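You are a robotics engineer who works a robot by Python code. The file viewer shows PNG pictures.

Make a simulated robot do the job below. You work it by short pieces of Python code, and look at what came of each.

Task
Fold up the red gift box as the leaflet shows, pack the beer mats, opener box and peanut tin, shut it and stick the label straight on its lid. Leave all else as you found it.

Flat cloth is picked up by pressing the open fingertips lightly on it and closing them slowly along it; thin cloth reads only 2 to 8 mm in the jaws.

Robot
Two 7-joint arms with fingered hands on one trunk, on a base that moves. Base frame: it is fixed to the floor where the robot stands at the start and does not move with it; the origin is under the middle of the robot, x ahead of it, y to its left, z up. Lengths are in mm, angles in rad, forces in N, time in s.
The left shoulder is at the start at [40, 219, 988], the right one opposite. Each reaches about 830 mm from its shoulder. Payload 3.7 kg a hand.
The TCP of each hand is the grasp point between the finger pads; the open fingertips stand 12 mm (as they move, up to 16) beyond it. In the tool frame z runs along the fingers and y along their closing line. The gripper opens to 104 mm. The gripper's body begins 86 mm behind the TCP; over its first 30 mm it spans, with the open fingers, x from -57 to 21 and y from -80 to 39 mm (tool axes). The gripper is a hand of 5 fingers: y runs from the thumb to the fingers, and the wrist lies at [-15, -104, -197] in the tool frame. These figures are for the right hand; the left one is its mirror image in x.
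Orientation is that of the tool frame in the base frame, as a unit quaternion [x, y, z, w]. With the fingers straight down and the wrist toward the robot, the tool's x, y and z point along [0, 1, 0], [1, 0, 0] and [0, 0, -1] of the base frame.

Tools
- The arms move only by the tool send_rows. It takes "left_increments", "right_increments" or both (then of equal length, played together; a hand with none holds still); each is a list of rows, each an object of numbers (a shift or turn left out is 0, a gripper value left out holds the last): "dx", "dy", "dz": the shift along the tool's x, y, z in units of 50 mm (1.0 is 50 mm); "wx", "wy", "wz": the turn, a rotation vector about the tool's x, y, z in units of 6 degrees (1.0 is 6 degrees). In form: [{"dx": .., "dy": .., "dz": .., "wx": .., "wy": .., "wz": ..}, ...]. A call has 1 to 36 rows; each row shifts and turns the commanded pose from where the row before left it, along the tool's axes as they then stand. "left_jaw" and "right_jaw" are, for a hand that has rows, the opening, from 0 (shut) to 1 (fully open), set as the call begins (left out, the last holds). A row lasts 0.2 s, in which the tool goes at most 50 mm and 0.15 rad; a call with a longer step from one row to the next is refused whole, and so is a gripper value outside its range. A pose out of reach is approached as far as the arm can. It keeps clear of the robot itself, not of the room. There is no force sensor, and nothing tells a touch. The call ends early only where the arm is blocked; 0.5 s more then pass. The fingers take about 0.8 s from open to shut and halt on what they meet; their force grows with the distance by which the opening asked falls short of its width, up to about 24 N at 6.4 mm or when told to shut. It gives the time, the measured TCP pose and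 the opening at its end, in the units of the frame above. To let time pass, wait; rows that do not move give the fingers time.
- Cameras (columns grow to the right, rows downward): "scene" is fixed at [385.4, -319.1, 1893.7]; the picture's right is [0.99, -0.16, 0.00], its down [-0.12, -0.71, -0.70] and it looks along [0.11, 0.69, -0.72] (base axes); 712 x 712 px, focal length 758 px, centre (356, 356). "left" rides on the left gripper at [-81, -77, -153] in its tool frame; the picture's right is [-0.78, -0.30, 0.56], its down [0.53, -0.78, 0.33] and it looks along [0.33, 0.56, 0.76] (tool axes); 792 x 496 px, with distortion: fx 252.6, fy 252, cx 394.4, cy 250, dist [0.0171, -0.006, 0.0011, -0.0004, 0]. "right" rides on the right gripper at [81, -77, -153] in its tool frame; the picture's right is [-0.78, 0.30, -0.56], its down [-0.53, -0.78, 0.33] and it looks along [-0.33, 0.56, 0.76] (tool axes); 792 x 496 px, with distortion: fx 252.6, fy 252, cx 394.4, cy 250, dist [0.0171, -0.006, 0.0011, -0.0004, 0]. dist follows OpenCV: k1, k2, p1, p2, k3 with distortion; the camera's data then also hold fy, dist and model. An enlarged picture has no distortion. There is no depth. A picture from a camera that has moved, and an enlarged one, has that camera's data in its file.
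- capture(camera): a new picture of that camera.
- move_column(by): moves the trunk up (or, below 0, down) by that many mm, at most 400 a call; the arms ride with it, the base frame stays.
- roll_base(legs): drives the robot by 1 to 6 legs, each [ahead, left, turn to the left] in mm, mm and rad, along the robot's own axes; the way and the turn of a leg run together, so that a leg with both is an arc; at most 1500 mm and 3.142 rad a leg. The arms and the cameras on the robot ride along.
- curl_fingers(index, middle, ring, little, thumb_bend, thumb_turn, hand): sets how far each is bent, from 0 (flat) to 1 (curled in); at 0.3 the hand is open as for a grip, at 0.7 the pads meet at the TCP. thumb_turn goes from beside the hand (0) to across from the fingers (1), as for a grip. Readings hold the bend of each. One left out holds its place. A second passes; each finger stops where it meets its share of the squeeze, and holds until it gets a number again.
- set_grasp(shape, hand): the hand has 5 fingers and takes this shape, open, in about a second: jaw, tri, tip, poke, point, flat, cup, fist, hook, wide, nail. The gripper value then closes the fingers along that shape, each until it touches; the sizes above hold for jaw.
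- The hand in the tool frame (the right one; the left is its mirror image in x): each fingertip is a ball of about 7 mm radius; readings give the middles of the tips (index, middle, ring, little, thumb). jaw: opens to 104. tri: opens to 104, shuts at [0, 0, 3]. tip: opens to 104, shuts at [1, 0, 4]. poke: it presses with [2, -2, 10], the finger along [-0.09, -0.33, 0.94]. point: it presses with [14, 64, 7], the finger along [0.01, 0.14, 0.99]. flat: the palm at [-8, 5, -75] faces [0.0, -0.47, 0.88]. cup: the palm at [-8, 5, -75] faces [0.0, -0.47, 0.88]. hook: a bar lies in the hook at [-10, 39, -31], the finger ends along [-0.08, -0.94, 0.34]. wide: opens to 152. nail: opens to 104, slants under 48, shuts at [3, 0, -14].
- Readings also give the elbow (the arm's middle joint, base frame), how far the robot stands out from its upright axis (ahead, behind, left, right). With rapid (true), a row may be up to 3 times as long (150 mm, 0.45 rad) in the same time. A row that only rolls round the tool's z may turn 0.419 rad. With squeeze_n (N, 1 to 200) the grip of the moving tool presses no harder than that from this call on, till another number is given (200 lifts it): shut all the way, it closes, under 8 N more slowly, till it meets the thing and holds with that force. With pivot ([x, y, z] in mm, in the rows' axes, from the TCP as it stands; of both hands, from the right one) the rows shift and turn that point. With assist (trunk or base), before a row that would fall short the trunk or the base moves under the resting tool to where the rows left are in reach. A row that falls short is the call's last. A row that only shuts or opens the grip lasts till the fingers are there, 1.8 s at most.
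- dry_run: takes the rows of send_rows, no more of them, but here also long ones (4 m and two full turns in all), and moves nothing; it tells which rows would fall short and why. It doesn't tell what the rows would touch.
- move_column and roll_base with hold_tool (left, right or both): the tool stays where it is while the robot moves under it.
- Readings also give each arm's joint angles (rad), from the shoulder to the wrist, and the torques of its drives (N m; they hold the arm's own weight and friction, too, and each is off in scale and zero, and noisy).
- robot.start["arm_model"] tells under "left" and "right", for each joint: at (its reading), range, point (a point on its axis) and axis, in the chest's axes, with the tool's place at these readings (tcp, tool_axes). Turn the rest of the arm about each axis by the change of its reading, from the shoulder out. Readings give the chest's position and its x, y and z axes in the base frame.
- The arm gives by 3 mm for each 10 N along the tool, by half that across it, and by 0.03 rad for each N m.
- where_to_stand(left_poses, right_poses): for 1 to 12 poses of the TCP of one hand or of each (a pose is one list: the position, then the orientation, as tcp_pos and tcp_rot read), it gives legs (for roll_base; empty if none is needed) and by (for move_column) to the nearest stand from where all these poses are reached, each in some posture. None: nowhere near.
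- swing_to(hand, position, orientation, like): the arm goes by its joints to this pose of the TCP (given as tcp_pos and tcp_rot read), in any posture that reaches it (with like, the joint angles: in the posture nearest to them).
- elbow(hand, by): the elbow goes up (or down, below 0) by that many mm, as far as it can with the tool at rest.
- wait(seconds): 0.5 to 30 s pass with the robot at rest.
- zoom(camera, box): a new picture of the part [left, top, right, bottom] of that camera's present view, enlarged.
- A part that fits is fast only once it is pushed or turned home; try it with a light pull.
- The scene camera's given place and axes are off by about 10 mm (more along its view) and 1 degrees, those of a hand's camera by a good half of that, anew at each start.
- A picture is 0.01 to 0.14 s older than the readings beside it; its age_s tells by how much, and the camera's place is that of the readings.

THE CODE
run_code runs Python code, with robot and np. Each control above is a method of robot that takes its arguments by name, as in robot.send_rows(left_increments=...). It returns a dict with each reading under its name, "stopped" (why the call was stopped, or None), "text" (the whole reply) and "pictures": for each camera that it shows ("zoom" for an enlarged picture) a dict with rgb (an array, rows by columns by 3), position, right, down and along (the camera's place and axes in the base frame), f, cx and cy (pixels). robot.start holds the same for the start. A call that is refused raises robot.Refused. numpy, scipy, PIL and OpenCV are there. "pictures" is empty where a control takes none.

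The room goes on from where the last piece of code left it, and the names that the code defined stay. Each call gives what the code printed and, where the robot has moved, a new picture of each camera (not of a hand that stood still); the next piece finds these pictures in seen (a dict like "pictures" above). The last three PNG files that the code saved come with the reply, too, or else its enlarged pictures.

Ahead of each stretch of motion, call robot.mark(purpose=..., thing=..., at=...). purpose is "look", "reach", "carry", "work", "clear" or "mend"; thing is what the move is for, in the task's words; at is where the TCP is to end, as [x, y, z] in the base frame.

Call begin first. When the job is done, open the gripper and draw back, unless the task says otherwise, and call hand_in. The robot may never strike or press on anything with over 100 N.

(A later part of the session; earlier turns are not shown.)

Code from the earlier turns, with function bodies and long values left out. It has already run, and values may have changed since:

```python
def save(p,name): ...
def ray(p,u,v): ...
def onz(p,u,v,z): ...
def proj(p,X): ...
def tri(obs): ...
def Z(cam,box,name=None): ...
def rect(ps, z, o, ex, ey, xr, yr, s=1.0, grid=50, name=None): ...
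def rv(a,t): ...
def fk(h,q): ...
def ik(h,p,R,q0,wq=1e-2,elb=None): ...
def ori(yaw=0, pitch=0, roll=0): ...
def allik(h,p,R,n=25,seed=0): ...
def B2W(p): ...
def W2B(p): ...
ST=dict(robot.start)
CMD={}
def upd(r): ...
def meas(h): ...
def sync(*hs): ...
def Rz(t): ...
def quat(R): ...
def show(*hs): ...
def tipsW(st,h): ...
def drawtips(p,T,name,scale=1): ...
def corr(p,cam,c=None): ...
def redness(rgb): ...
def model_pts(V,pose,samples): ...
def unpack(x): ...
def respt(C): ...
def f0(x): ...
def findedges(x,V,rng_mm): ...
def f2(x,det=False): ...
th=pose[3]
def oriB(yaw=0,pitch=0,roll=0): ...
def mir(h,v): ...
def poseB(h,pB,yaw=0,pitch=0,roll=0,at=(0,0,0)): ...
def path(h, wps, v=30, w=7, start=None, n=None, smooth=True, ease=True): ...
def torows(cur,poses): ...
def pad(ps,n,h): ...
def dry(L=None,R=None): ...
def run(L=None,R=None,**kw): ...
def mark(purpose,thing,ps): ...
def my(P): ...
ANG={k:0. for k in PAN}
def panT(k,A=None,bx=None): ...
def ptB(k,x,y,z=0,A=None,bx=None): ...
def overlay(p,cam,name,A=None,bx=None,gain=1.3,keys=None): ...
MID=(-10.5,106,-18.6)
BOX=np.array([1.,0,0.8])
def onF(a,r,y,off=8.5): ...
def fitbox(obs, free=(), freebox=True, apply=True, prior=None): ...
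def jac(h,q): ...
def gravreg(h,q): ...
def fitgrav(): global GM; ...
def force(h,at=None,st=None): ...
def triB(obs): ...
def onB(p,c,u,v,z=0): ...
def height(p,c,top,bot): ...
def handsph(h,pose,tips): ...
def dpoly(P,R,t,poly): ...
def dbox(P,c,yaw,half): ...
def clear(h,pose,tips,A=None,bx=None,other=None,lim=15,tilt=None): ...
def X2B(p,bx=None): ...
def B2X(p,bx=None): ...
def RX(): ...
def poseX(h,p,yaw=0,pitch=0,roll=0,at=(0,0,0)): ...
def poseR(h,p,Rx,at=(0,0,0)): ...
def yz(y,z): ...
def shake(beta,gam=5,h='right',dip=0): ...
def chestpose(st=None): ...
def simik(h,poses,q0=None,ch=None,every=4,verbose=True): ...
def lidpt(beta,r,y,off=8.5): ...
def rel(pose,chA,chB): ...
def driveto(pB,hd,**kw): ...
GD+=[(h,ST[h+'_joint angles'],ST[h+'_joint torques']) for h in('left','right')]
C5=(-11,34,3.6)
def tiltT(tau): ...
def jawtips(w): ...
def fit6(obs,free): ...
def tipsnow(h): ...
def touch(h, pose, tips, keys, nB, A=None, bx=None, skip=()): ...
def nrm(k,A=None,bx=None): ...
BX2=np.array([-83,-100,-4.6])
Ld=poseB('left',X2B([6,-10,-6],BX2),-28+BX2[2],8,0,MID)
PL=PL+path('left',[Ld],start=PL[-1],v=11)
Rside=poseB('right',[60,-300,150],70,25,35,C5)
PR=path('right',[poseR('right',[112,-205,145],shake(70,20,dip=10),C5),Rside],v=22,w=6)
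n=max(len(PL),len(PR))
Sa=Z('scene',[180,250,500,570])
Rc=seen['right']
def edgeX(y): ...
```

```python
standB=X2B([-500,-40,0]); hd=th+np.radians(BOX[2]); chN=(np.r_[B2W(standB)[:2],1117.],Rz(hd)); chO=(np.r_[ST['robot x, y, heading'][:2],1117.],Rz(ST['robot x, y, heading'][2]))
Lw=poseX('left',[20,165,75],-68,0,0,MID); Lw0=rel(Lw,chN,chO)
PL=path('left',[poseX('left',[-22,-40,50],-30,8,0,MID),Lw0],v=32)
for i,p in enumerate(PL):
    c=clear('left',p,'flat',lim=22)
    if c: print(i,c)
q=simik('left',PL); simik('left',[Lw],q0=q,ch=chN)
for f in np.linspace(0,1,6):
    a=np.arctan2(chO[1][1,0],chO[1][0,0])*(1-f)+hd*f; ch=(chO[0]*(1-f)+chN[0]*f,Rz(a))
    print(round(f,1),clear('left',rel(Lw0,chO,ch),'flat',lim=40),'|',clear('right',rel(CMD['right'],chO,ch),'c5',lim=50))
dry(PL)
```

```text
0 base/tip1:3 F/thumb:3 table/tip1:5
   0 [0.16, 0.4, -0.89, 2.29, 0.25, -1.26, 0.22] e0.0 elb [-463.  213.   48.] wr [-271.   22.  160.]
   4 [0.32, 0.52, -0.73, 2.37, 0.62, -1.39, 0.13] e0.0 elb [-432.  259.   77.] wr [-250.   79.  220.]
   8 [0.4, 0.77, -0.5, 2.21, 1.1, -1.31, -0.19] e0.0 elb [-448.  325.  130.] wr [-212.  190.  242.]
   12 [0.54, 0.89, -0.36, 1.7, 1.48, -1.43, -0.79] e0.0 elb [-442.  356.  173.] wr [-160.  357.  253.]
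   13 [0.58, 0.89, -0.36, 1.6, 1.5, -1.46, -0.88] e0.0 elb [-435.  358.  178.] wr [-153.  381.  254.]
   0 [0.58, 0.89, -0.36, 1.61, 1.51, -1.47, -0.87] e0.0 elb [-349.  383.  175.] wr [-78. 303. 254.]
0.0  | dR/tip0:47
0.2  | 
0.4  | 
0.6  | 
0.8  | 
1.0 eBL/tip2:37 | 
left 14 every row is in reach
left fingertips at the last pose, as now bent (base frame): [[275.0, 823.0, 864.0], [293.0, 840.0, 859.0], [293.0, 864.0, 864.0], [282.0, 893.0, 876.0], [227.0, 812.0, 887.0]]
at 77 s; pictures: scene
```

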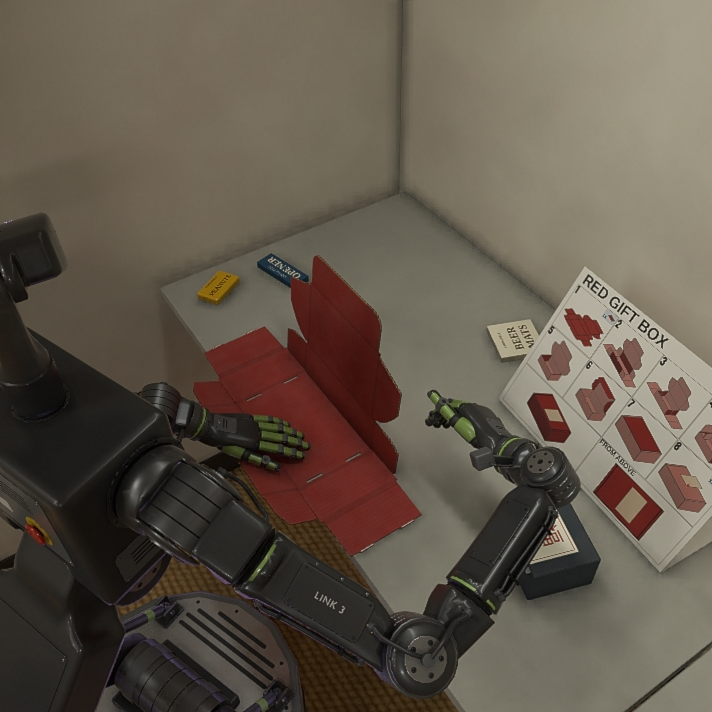

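```python
robot.mark(purpose='reach',thing='red gift box',at=Lw[0].round(1).tolist())
run(PL,None); driveto(standB,hd); upd(robot.set_grasp(shape='flat',hand='right')); sync(); show()
Sa=Z('scene',[180,230,500,550]); overlay(Sa,'scene','z1.png')
```

```text
base at B [-553.7  -65.4] -4.476359023392487
left tcpB [-60.  197.1  57.2] err [0. 0. 0.] rot err [0. 0. 0.] w 0.0 bend [0.0, 0.0, 0.01, 0.01, 0.32, 0.0]
   q [0.59, 0.908, -0.387, 1.611, 1.522, -1.447, -0.873] elbowB [-350.2  386.6  179.3] tq [11.45, 6.77, 6.66, 3.07, 0.77, 0.57, 0.09]
   tipsB [[-43.4, 101.7, 81.1], [-19.5, 98.7, 75.9], [0.2, 113.3, 81.5], [15.1, 141.6, 93.6], [-82.7, 130.5, 103.7]]
right tcpB [-152.1 -424.9  146.3] err [0. 0. 0.] rot err [0. 0. 0.] w 96.0 bend [0.02, 0.0, 0.01, 0.0, 0.7, 0.03]
   q [0.295, 1.023, 0.0, 1.504, 2.114, -1.419, -0.552] elbowB [-483.7 -563.   185.4] tq [10.43, 11.3, 5.87, 3.55, 0.98, 0.53, -0.22]
   tipsB [[-82.8, -383.6, 204.4], [-61.2, -386.6, 190.2], [-53.6, -406.1, 178.1], [-54.8, -438.3, 167.3], [-128.0, -403.1, 224.0]]
t 83.2 base [-37.2, 343.7, 0.42] chest [-34.2, 345.3, 1118.3]
at 83 s; pictures: scene, right, left, z1.png
```

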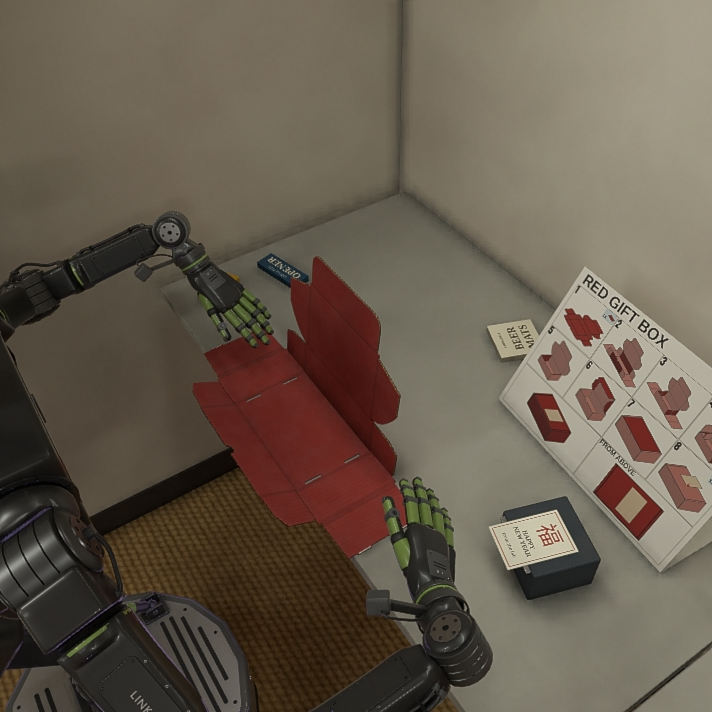

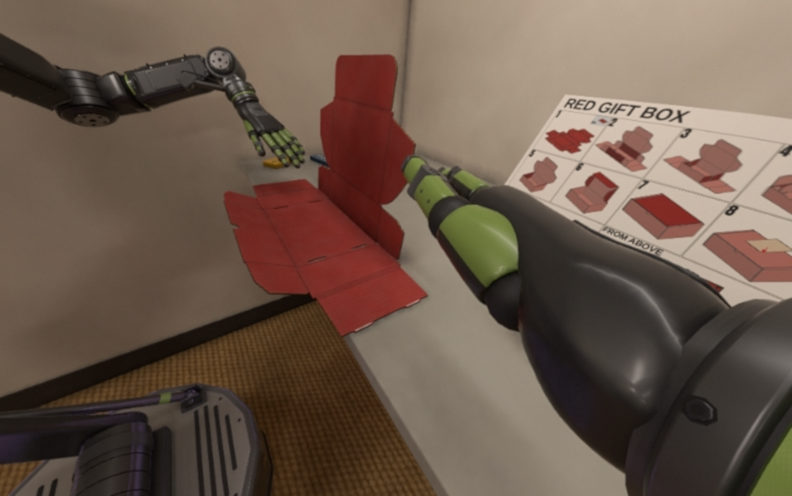

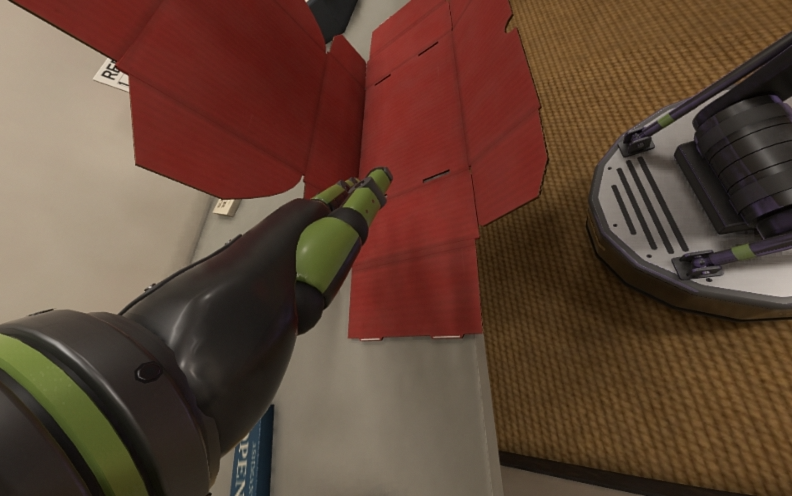

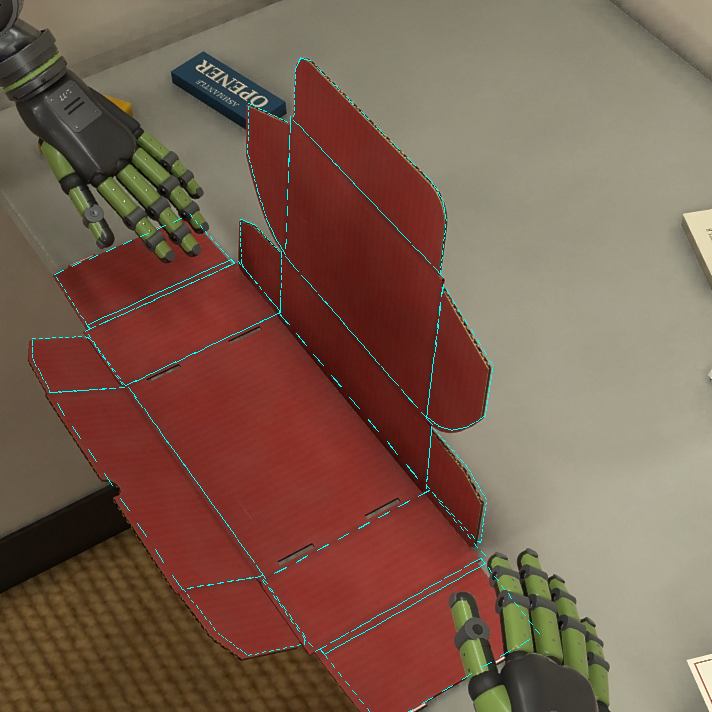

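```python
GD+=[(h,ST[h+'_joint angles'],ST[h+'_joint torques']) for h in('left','right')]; fitgrav()
Lh=poseX('left',[25,174,-11],-72,0,0,MID)
PLa=path('left',[poseX('left',[25,174,20],-72,0,0,MID),(*Lh,7)],v=20)
W=[]
for a,pt in[(22,15),(45,15),(65,15),(85,14),(105,12),(120,10),(133,8),(144,6)]:
    A=dict(ANG);A['F']=a
    p0=poseB('right',ptB('F',-76-58,72,-8.5,A),42+BOX[2],pt,0,MID)
    p,txt=touch('right',p0,'flat',['F','eFL','eFR'],nrm('F',A),A); W.append(p)
    print(a,txt,'|',clear('right',p,'flat',A,lim=10,other=('left',poseX('left',[25,174,8],-72,0,0,MID),'flat')),'| L',clear('left',poseX('left',[25,174,8],-72,0,0,MID),'flat',A,lim=12))
pre=(W[0][0]+RX()@np.array([-32,-28,4]),W[0][1])
PRa=path('right',[poseX('right',[-130,-150,125],48,18,12,MID),poseX('right',[-182,-10,45],42,15,0,MID),(*pre,22),(*W[0],12)],v=38,w=7)
for i,p in enumerate(PRa):
    c=clear('right',p,'flat',lim=18)
    if c: print(i,c)
PRb=path('right',W[1:],start=W[0],v=9)
q=simik('right',PRa+PRb); dry(PLa,PRa+PRb)
```

```text
mass [2.69 0.11 1.24 0.1  0.59] rms [0.76 0.45 0.38 0.34 0.2  0.13 0.14]
22 f3 on F at [-145.    7.] s=-7 | F/f3:0 | L sL/tip1:-1 pL/tip2:7 iL/tip2:9 table/tip1:0
45 tip2 on F at [-130.   49.] s=-8 | F/tip2:0 | L sL/tip1:-1 pL/tip2:7 iL/tip2:9 table/tip1:0
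65 tip2 on F at [-133.   49.] s=-9 | F/tip2:0 | L sL/tip1:-1 pL/tip2:7 iL/tip2:9 table/tip1:0
85 tip2 on F at [-137.   49.] s=-9 | F/tip2:0 | L sL/tip1:-1 pL/tip2:7 iL/tip2:9 table/tip1:0
105 tip2 on F at [-140.   49.] s=-7 | F/tip2:0 | L sL/tip1:-1 pL/tip2:7 iL/tip2:9 table/tip1:0
120 tip2 on F at [-142.   49.] s=-6 | F/tip2:0 | L sL/tip1:-1 pL/tip2:7 iL/tip2:9 table/tip1:0
133 tip2 on F at [-143.   49.] s=-4 | F/tip2:0 | L eFL/thumb:8 sL/tip1:-1 pL/tip2:7 iL/tip2:9 table/tip1:0
144 tip2 on F at [-144.   50.] s=-2 | F/tip2:0 | L eFL/thumb:9 sL/tip1:-1 pL/tip2:7 iL/tip2:9 table/tip1:0
14 F/tip2:16
15 F/tip2:13
16 F/tip2:9
17 F/tip2:7
   0 [0.17, 1.04, 0.07, 1.63, 2.1, -1.35, -0.53] e0.0 elb [-501. -566.  182.] wr [-218. -600.  250.]
   4 [-0.37, 0.9, 0.34, 2.35, 1.62, -1.07, -0.3] e0.0 elb [-599. -537.  151.] wr [-331. -454.  238.]
   8 [-0.38, -0.37, 0.24, 2.48, 0.72, -1.72, -0.94] e39.8 elb [-610. -171.   53.] wr [-375. -313.  157.]
   12 [1.43, 0.11, -2.5, 2.41, -0.16, -1.51, 2.09] e0.0 elb [-219. -335.  275.] wr [-420. -172.  136.]
   16 [1.45, 0.06, -2.41, 2.26, -0.06, -1.37, 2.08] e0.0 elb [-215. -318.  283.] wr [-383. -136.  127.]
   20 [1.52, 0.08, -2.37, 2.29, -0.0, -1.33, 2.06] e0.0 elb [-213. -324.  305.] wr [-372. -135.  147.]
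   24 [1.62, 0.12, -2.32, 2.3, 0.09, -1.24, 2.04] e0.0 elb [-213. -337.  339.] wr [-348. -136.  174.]
   28 [1.72, 0.16, -2.29, 2.24, 0.21, -1.07, 2.0] e0.0 elb [-217. -348.  371.] wr [-311. -135.  193.]
   32 [1.79, 0.15, -2.31, 2.12, 0.36, -0.86, 1.92] e0.0 elb [-219. -346.  393.] wr [-266. -130.  199.]
   33 [1.8, 0.14, -2.31, 2.1, 0.38, -0.84, 1.91] e0.0 elb [-219. -345.  394.] wr [-261. -129.  199.]
left 9 every row is in reach
left fingertips at the last pose, as now bent (base frame): [[329.0, 748.0, 777.0], [352.0, 755.0, 772.0], [363.0, 777.0, 777.0], [365.0, 808.0, 789.0], [281.0, 757.0, 800.0]]
right 34 right hand would fall short: row 7, 8, 9, 10, 11, 12 (row 7: joint 4 at its end (1 is at the shoulder); short by 19.0 mm and 0.035 rad; another posture of the arm reaches the last pose; with assist the robot looks for a place from which the rows are in reach)
right fingertips at the last pose, as now bent (base frame): [[313.0, 636.0, 831.0], [339.0, 637.0, 827.0], [355.0, 619.0, 830.0], [366.0, 590.0, 840.0], [270.0, 611.0, 849.0]]
at 83 s; pictures: scene
```

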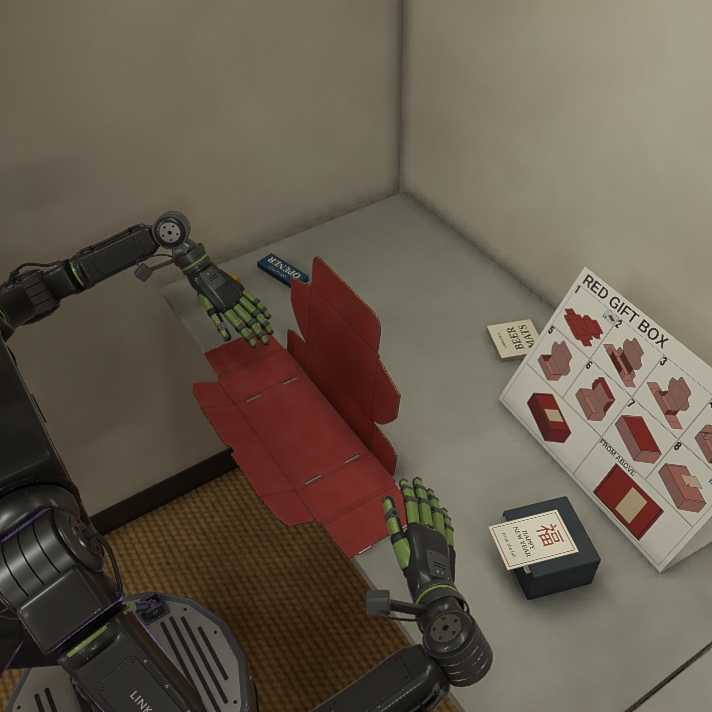

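```python
W=[]
for a,pt,r_ in[(22,15,60),(45,15,58),(65,15,56),(85,14,54),(105,12,52),(120,10,51),(133,8,50),(145,6,50)]:
    A=dict(ANG);A['F']=a
    p0=poseB('right',ptB('F',-76-r_,76,-8.5,A),42+BOX[2],pt,0,MID)
    p,txt=touch('right',p0,'flat',['F','eFL','eFR'],nrm('F',A),A); W.append(p)
pre=(W[0][0]+RX()@np.array([-34,-8,6]),W[0][1])
PRa=path('right',[poseX('right',[-60,-120,125],56,15,12,MID),poseX('right',[-125,20,90],48,14,0,MID),poseX('right',[-178,60,52],43,15,0,MID),(*pre,16),(*W[0],12)],v=36,w=7)
for i,p in enumerate(PRa):
    c=clear('right',p,'flat',lim=18)
    if c: print(i,c)
PRb=path('right',W[1:],start=W[0],v=9)
q=simik('right',PRa+PRb,every=3); dry(None,PRa+PRb)
```

```text
13 F/tip2:16
14 F/tip2:18
16 F/tip2:16
17 F/tip2:10
18 F/tip2:7
   0 [0.25, 1.02, 0.01, 1.6, 2.08, -1.36, -0.54] e0.0 elb [-488. -564.  181.] wr [-205. -598.  248.]
   3 [0.14, 1.0, -0.08, 2.0, 1.78, -1.12, -0.4] e0.0 elb [-503. -557.  167.] wr [-231. -478.  243.]
   6 [0.19, 0.84, -0.33, 2.32, 1.2, -1.1, -0.06] e0.0 elb [-486. -526.  128.] wr [-273. -354.  235.]
   9 [1.15, 0.82, -1.71, 2.48, 0.3, -0.97, 1.1] e3.6 elb [-336. -524.  238.] wr [-331. -231.  218.]
   12 [1.58, -0.04, -2.42, 2.46, 0.03, -1.52, 2.17] e0.0 elb [-209. -289.  323.] wr [-418. -147.  172.]
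   15 [1.48, -0.07, -2.47, 2.32, -0.03, -1.49, 2.2] e0.0 elb [-212. -278.  293.] wr [-411. -134.  132.]
   18 [1.53, -0.04, -2.46, 2.25, -0.02, -1.36, 2.2] e0.0 elb [-210. -289.  308.] wr [-379. -130.  127.]
   21 [1.6, -0.02, -2.43, 2.28, 0.03, -1.33, 2.19] e0.0 elb [-209. -295.  328.] wr [-372. -131.  147.]
   24 [1.67, 0.02, -2.4, 2.29, 0.07, -1.26, 2.17] e0.0 elb [-210. -306.  353.] wr [-354. -132.  166.]
   27 [1.75, 0.05, -2.37, 2.26, 0.14, -1.13, 2.15] e0.0 elb [-213. -317.  379.] wr [-327. -132.  181.]
   30 [1.82, 0.07, -2.37, 2.19, 0.24, -0.97, 2.11] e0.0 elb [-217. -322.  399.] wr [-295. -129.  192.]
   33 [1.85, 0.06, -2.39, 2.1, 0.33, -0.82, 2.06] e0.0 elb [-219. -317.  410.] wr [-266. -125.  193.]
right 34 every row is in reach
right fingertips at the last pose, as now bent (base frame): [[306.0, 637.0, 825.0], [332.0, 638.0, 821.0], [348.0, 621.0, 824.0], [359.0, 592.0, 835.0], [263.0, 612.0, 844.0]]
at 83 s; pictures: scene
```

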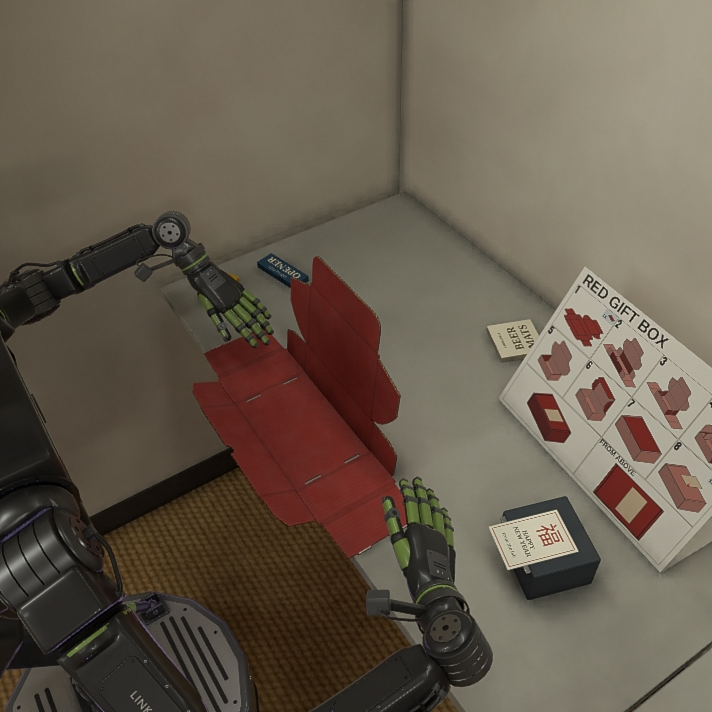

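```python
W=[]
for a,pt,r_,yw in[(22,12,64,55),(45,12,59,54),(65,12,54,52),(85,12,51,49),(105,11,50,46),(120,10,50,44),(133,8,50,42),(145,6,50,42)]:
    A=dict(ANG);A['F']=a
    p0=poseB('right',ptB('F',-76-r_,88,-8.5,A),yw+BOX[2],pt,0,MID)
    p,txt=touch('right',p0,'flat',['F','eFL','eFR'],nrm('F',A),A); W.append(p); print(a,txt)
pre=(W[0][0]+RX()@np.array([-30,-4,8]),W[0][1])
PRa=path('right',[poseX('right',[-60,-110,125],58,14,12,MID),poseX('right',[-125,35,90],56,12,0,MID),poseX('right',[-180,75,56],55,12,0,MID),(*pre,16),(*W[0],12)],v=36,w=7)
cs=[clear('right',p,'flat',lim=14) for p in PRa]; print(cs[10:])
print('min cam x',min(B2X(W2B(p+R@np.array([81,-77,-153])))[0] for p,R in PRa)+500)
PRb=path('right',W[1:],start=W[0],v=9)
dry(None,PRa+PRb)
```

```text
22 f3 on F at [-153.    8.] s=-16
45 tip3 on F at [-129.   33.] s=-16
65 tip3 on F at [-131.   33.] s=-15
85 tip2 on F at [-130.   66.] s=-12
105 tip2 on F at [-132.   66.] s=-9
120 tip2 on F at [-134.   66.] s=-6
133 tip2 on F at [-135.   65.] s=-4
145 tip2 on F at [-136.   66.] s=-1
['', '', '', 'F/tip3:12', 'F/tip3:13', '', '', 'F/f3:12', 'F/f3:9']
min cam x 126.31273496322171
right 33 every row is in reach
right fingertips at the last pose, as now bent (base frame): [[302.0, 648.0, 825.0], [327.0, 649.0, 821.0], [343.0, 632.0, 824.0], [354.0, 602.0, 835.0], [259.0, 623.0, 844.0]]
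at 83 s; pictures: scene
```

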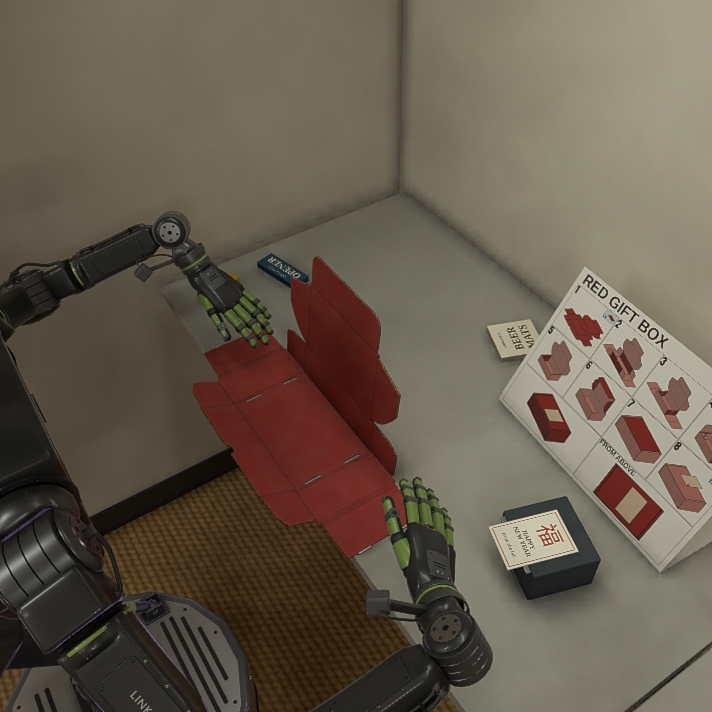

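```python
sh=RX()@np.array([0,10,0]); W=[(p+sh,R) for p,R in W]; pre=(pre[0]+sh,pre[1])
PRa=path('right',[poseX('right',[-60,-105,125],58,14,12,MID),poseX('right',[-125,42,90],56,12,0,MID),poseX('right',[-182,85,56],55,12,0,MID),(*pre,16),(*W[0],12)],v=34,w=7)
PRb=path('right',W[1:],start=W[0],v=8)
mark('reach','red gift box',PRa)
r=run(PLa,PRa); F=force('left')
if F[2]<-8 and not r['stopped']:
    mark('work','red gift box',PRb); run(None,PRb); ANG['F']=143
show(); force('left'); force('right')
Sa=Z('scene',[180,250,480,550]); overlay(Sa,'scene','z1.png')
```

```text
left pushes with (B) [  0.1   1.4 -13.2] resid [-0.6 -0.4  0.6  0.4 -0.1 -0.1  0. ]
left tcpB [-45.6 208.7 -20.4] err [ 3.1 -1.1  9.2] rot err [-2.7 -1.4  0.9] w 0.0 bend [0.0, 0.0, 0.0, 0.01, 0.32, 0.0]
   q [0.527, 0.82, -0.405, 1.386, 1.525, -1.354, -1.155] elbowB [-351.7  367.5  155.5] tq [3.18, 8.37, 0.43, 0.63, -2.01, -2.1, -0.14]
   tipsB [[-34.0, 114.2, 9.2], [-9.7, 110.3, 4.8], [7.9, 122.4, 9.1], [25.8, 151.4, 20.3], [-72.6, 145.6, 28.5]]
right tcpB [-176.3  -13.1   11.2] err [-1.9  2.6  3. ] rot err [ 0.2 -0.6  0.4] w 96.0 bend [0.01, 0.0, 0.0, 0.01, 0.7, 0.0]
   q [0.391, 0.129, -0.923, 2.059, 0.187, -1.436, 0.335] elbowB [-396.9 -319.6   51.5] tq [11.23, -1.15, 3.97, 4.99, -1.02, 0.87, -0.01]
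   tipsB [[-110.5, 53.8, 46.7], [-88.3, 41.7, 41.4], [-79.0, 19.7, 50.6], [-87.6, -13.7, 54.5], [-161.7, 49.8, 64.1]]
t 92.0 base [-37.2, 343.8, 0.42] chest [-37.4, 344.7, 1119.0]
left pushes with (B) [ -4.4   2.6 -14.5] resid [-0.3 -0.5  0.6  0.3 -0.1 -0.1  0.1]
right pushes with (B) [ 1.8 -2.3 -0.4] resid [ 1.5  1.5 -0.  -0.1  0.   0.  -0.2]
at 92 s; pictures: scene, right, left, z1.png
```

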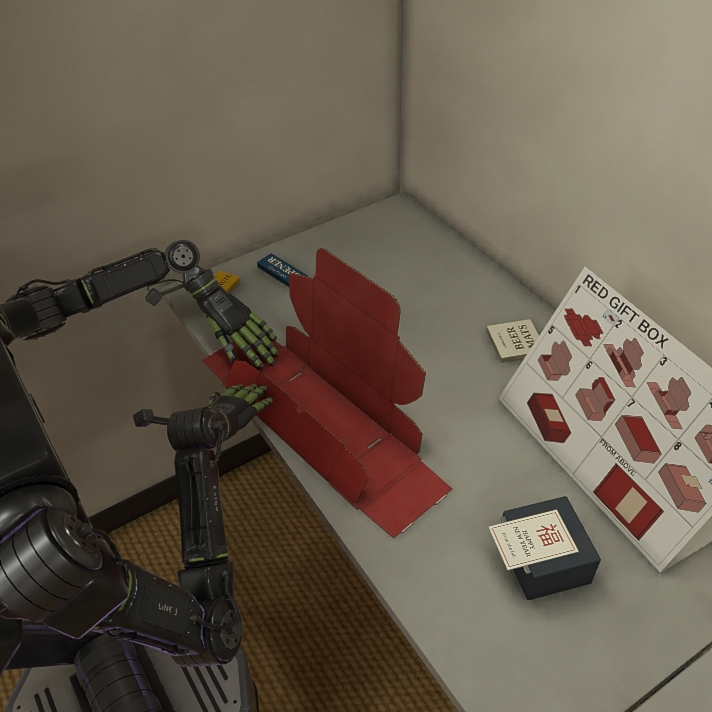

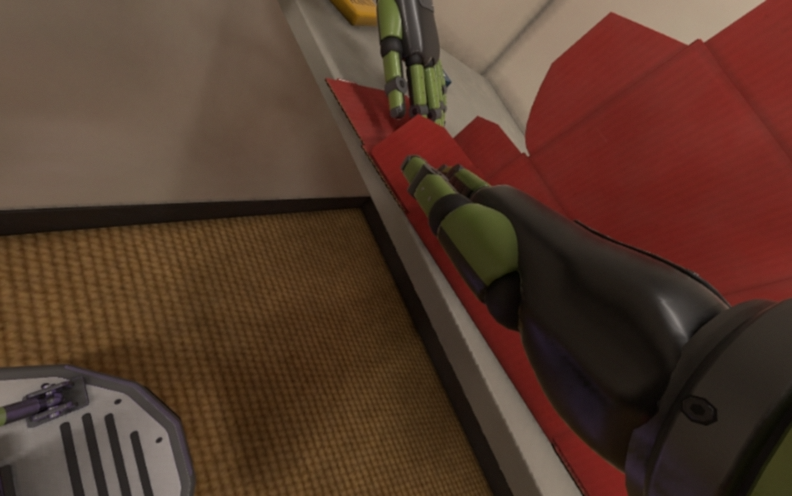

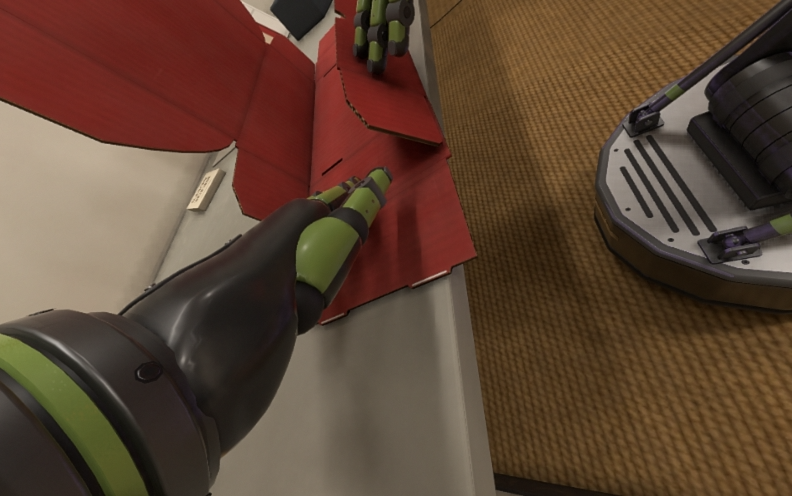

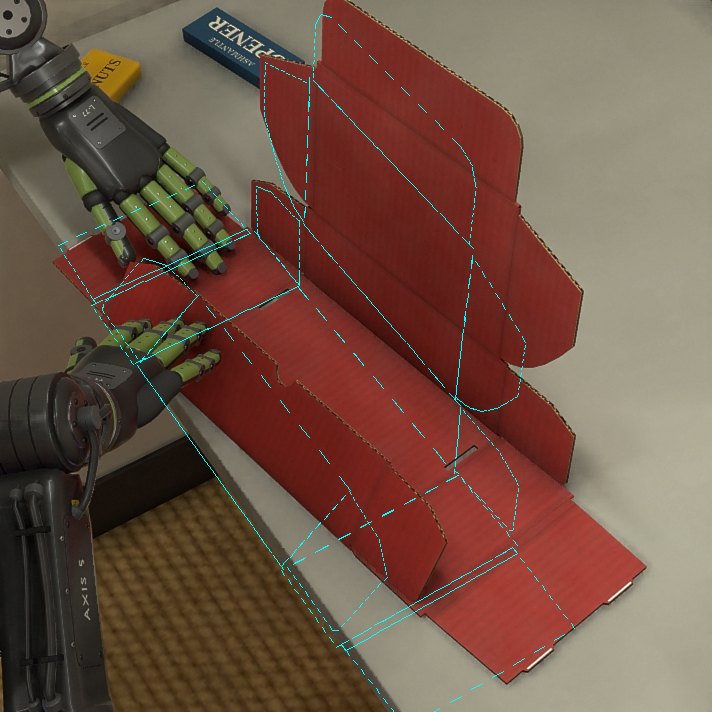

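```python
ANG['F']=120; BOX[:]=[-25,-60,4]
fitbox([(Sa,'scene','iL',(-70.5,277.6),(53,261)),(Sa,'scene','iR',(70.5,-277.6),(647,567)),(Sa,'scene','iR',(-70.5,-277.6),(508,683)),
 (Sa,'scene','dL',(272,176.2,0),(262,58)),(Sa,'scene','dR',(272,-176.2,0),(582,291)),(Sa,'scene','eBL',(135.2,188.4,0),(253,180)),(Sa,'scene','eBR',(135.2,-188.4,0),(574,435)),(Sa,'scene','eFR',(-135.4,-188.4,0),(446,541)),(Sa,'scene','eFL',(-135.4,188.4,0),(131,263))],free=['F','B'])
for k,xy in[('iL',(-70.5,277)),('iR',(-70.5,-277)),('base',(-76,0))]:
    p=ptB(k,*xy); print(k,p,'overhang',edgeX(p[1])-p[0])
def tipsX(h): return np.array([B2X(W2B(t)) for t in tipsW(ST,h)])
print(tipsX('left'),tipsX('right'))
A=dict(ANG);A['F']=145;print(clear('left',meas('left'),tipsnow('left'),A,lim=20))
```

```text
box [-22.3 -66.9   4.5] {'F': np.float64(121.3), 'B': np.float64(85.3)} res [ 0.4  0.7  0.2 -0.4 -0.1  0.1 -0.9 -2.9  0.4  1.  -1.   0.6  1.   0.8 -0.1  0.7  0.2 -1.4]
iL [-114.4  203.6    0.9] overhang 16.66255939315829
iR [ -70.7 -348.6    0.9] overhang -71.197014665761
base [-98.  -72.9   0.9] overhang -21.81903745118683
[[  2.6 181.5   9.2]
 [ 26.5 175.7   4.8]
 [ 45.  186.3   9.1]
 [ 65.1 213.8  20.3]
 [-33.5 215.8  28.5]] [[ -78.4  127.3   46.7]
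 [ -57.3  113.5   41.4]
 [ -49.8   90.8   50.6]
 [ -61.    58.2   54.5]
 [-129.8  127.4   64.1]]
eFL/thumb:18 eBL/tip3:20 sL/tip1:-5 pL/tip2:3 iL/f2:6 table/tip1:-3
at 92 s; pictures: none, as the robot has not moved
```

```python
W=[]
for a,pt,r_ in[(134,5,54),(150,2,54)]:
    A=dict(ANG);A['F']=a
    p0=poseB('right',ptB('F',-76-r_,113,-8.5,A),33+BOX[2],pt,0,MID)
    p,txt=touch('right',p0,'flat',['F','eFL','eFR'],nrm('F',A),A); W.append(p); print(a,txt,clear('right',p,'flat',A,lim=12,other=('left',meas('left'),tipsnow('left'))))
PR=[CMD['right']]+path('right',W,v=6); PL=[(CMD['left'][0]+np.array([0,0,-3]),CMD['left'][1])]
mark('work','red gift box',PR); run(PL,PR); 
Sa=Z('scene',[180,250,480,550]); ANG['F']=146; overlay(Sa,'scene','z1.png'); print(tipsX('right'))
```

```text
134 tip2 on F at [-137.   90.] s=-1 F/tip2:0 eFL/tip1:1
150 tip1 on F at [-130.  113.] s=-0 F/tip1:0 eFL/tip1:1
[[ -57.1  128.2   47.9]
 [ -34.9  114.1   43.8]
 [ -33.    88.2   44.9]
 [ -39.3   59.8   58.3]
 [-107.7  129.2   67.4]]
at 94 s; pictures: scene, right, z1.png
```

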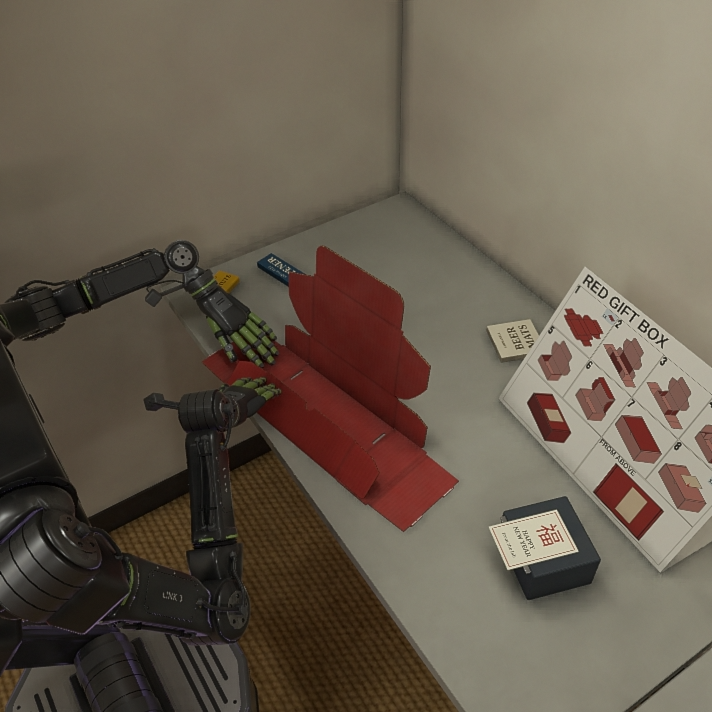

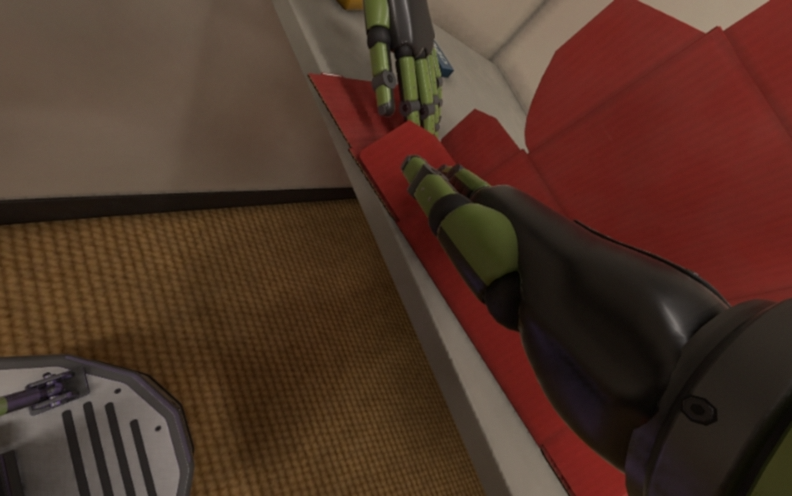

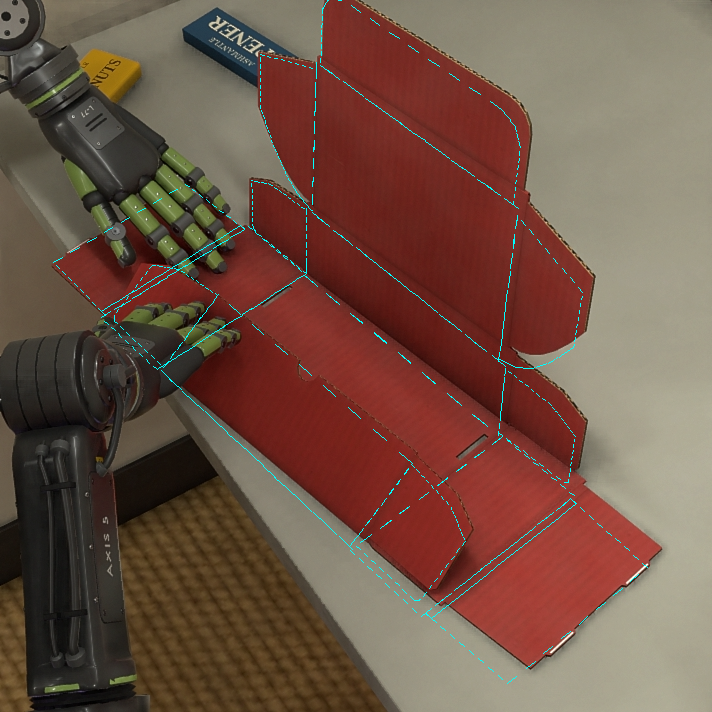

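```python
fitbox([(Sa,'scene','iL',(-70.5,277.6),(51,264)),(Sa,'scene','iR',(70.5,-277.6),(661,548)),(Sa,'scene','iR',(-70.5,-277.6),(530,669)),
 (Sa,'scene','dL',(272,176.2,0),(261,55)),(Sa,'scene','dR',(272,-176.2,0),(594,275)),(Sa,'scene','eBL',(135.2,188.4,0),(251,179)),(Sa,'scene','eBR',(135.2,-188.4,0),(586,419)),(Sa,'scene','eFR',(-135.4,-188.4,0),(472,532)),(Sa,'scene','eFL',(-135.4,188.4,0),(143,263))],free=['F','B'])
show(); force('left'); force('right');
```

```text
box [-14.7 -66.1   6.9] {'F': np.float64(132.6), 'B': np.float64(84.7)} res [ 0.7  1.5  0.3  0.7 -0.1 -0.  -0.8 -3.3  0.7  1.5 -1.1 -0.4  0.4  1.9  0.3 -2.1 -0.3 -0.4]
left tcpB [-44.8 209.9 -20.8] err [ 3.9 -0.  11.8] rot err [-3.  -1.7  1.2] w 0.0 bend [0.0, 0.0, 0.0, 0.01, 0.32, 0.0]
   q [0.52, 0.82, -0.4, 1.381, 1.529, -1.347, -1.162] elbowB [-354.1  366.8  153.5] tq [1.51, 7.37, -0.37, 1.22, -1.76, -2.27, -0.27]
   tipsB [[-32.8, 115.5, 9.3], [-8.5, 111.7, 5.0], [9.0, 123.9, 9.4], [26.7, 153.0, 20.6], [-71.8, 146.8, 28.3]]
right tcpB [-156.6  -11.5   17.5] err [-2.1  1.2  4.4] rot err [ 0.5 -1.5  0. ] w 96.0 bend [0.01, 0.0, 0.01, 0.01, 0.7, 0.0]
   q [0.468, 0.077, -0.895, 1.972, 0.243, -1.497, 0.316] elbowB [-374.9 -307.2   57.9] tq [10.87, -2.72, 3.32, 3.84, -0.72, 1.11, 0.02]
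   tipsB [[-89.3, 56.4, 47.9], [-66.0, 44.1, 43.8], [-62.2, 18.4, 44.9], [-66.1, -10.5, 58.3], [-139.8, 53.3, 67.4]]
t 93.9 base [-37.2, 343.7, 0.42] chest [-37.1, 344.9, 1118.7]
left pushes with (B) [ -5.2   0.2 -15.6] resid [-1.1 -0.3  0.8  0.4 -0.1 -0.   0. ]
right pushes with (B) [ 4.5  1.7 -3.2] resid [ 0.6  0.9 -0.  -0.  -0.   0.  -0.1]
at 94 s; pictures: none, as the robot has not moved
```

```python
p0,R_=CMD['right']; P1=(p0+RX()@np.array([3,0,-10]),R_)
PR=path('right',[P1],n=3,ease=False)
mark('work','red gift box',PR); run(None,PR)
Sa=Z('scene',[180,250,480,550]); print(tipsX('right'))
back=[poseX('right',[-75,100,62],32,8,0,MID),poseX('right',[-128,30,70],36,8,0,MID)]
PR=path('right',back,v=18)
mark('clear','red gift box',PR); run(None,PR)
ANG['F']=143; overlay(Sa,'scene','z1.png')
Sb=Z('scene',[180,250,480,550]); ANG['F']=92; overlay(Sb,'scene','z2.png')
```

```text
[[ -57.2  131.2   44.7]
 [ -35.4  118.1   43.7]
 [ -32.4   92.7   46.6]
 [ -42.5   61.9   54.6]
 [-108.2  134.    62.9]]
at 97 s; pictures: scene, right, z1.png, z2.png
```

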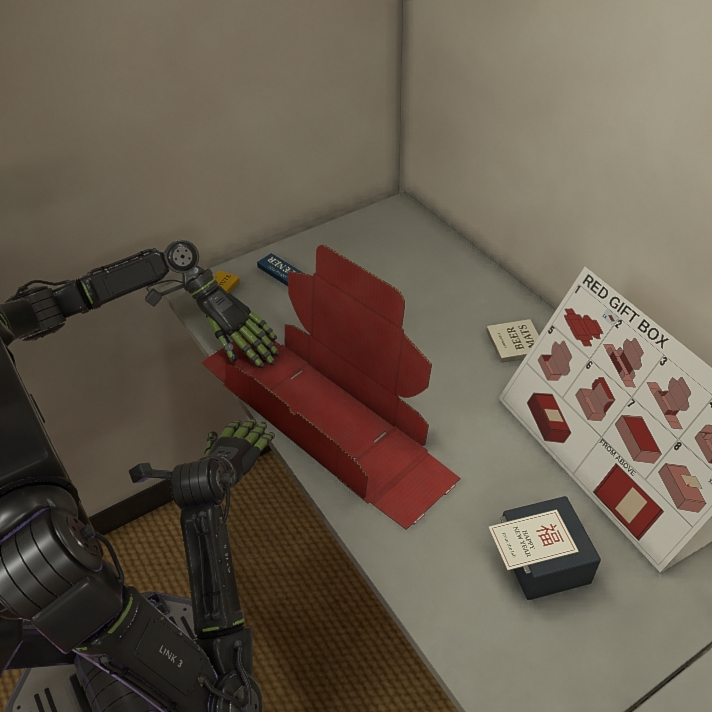

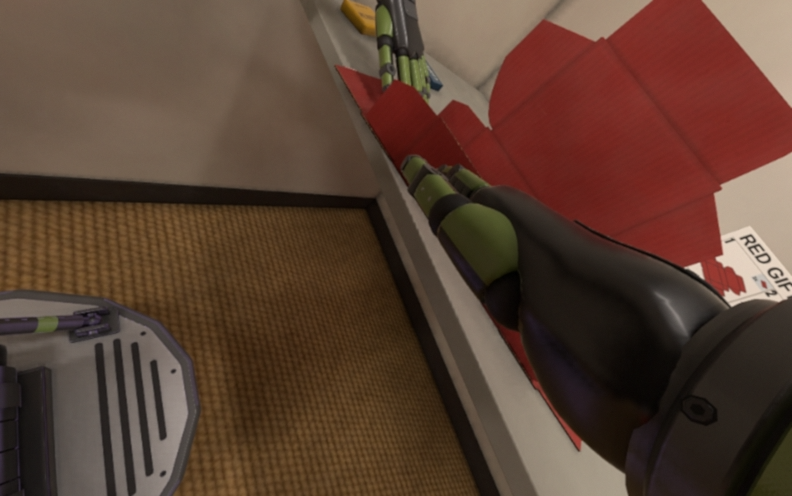

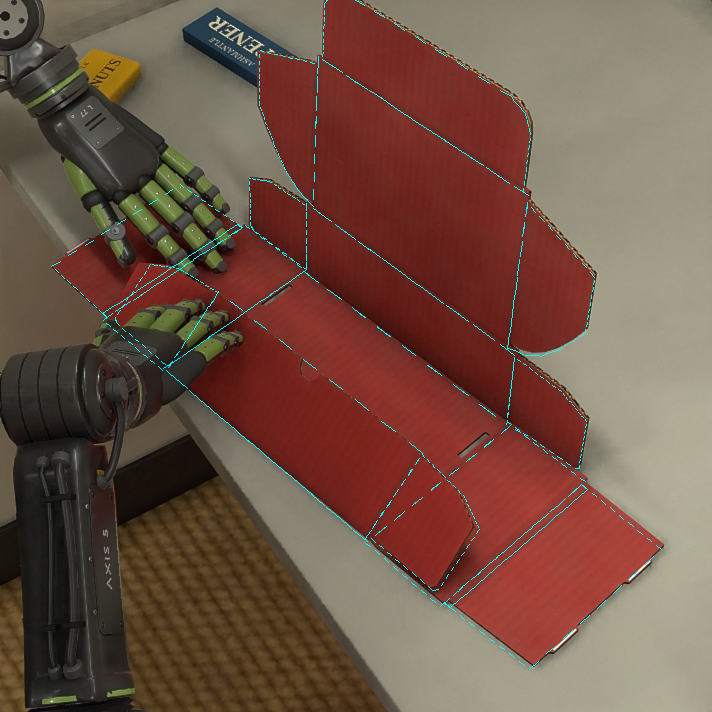

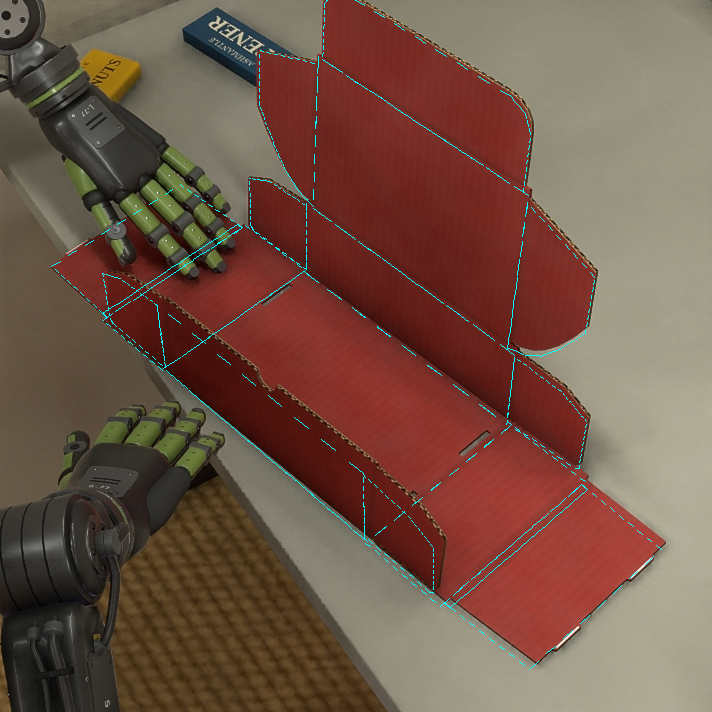

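```python
fitbox([(Sb,'scene','iL',(-70.5,277.6),(51,265)),(Sb,'scene','iR',(70.5,-277.6),(665,543)),(Sb,'scene','iR',(-70.5,-277.6),(535,665)),
 (Sb,'scene','dL',(272,176.2,0),(259,53)),(Sb,'scene','dR',(272,-176.2,0),(597,271)),(Sb,'scene','eBL',(135.2,188.4,0),(250,178)),(Sb,'scene','eBR',(135.2,-188.4,0),(590,414)),(Sb,'scene','eFR',(-135.4,-188.4,0),(445,538)),(Sb,'scene','eFL',(-135.4,188.4,0),(105,273))],free=['F','B'])
Lc_=robot.capture(camera='left')['pictures']['left']; overlay(Lc_,'left','z1.png'); Z('scene',[330,400,450,520],'z2.png')
print('robot in box',B2X(W2B([*ST['robot x, y, heading'][:2],0])))
```

```text
box [-12.  -65.1   7.6] {'F': np.float64(95.6), 'B': np.float64(84.8)} res [-0.   1.3  0.3 -0.5  1.1 -1.2 -0.5 -2.6  0.3  0.7 -1.4 -0.5 -0.4  1.7 -1.   2.1  1.5 -1.3]
robot in box [-537.    71.8 -782.1]
at 97 s; pictures: z1.png, z2.png
```

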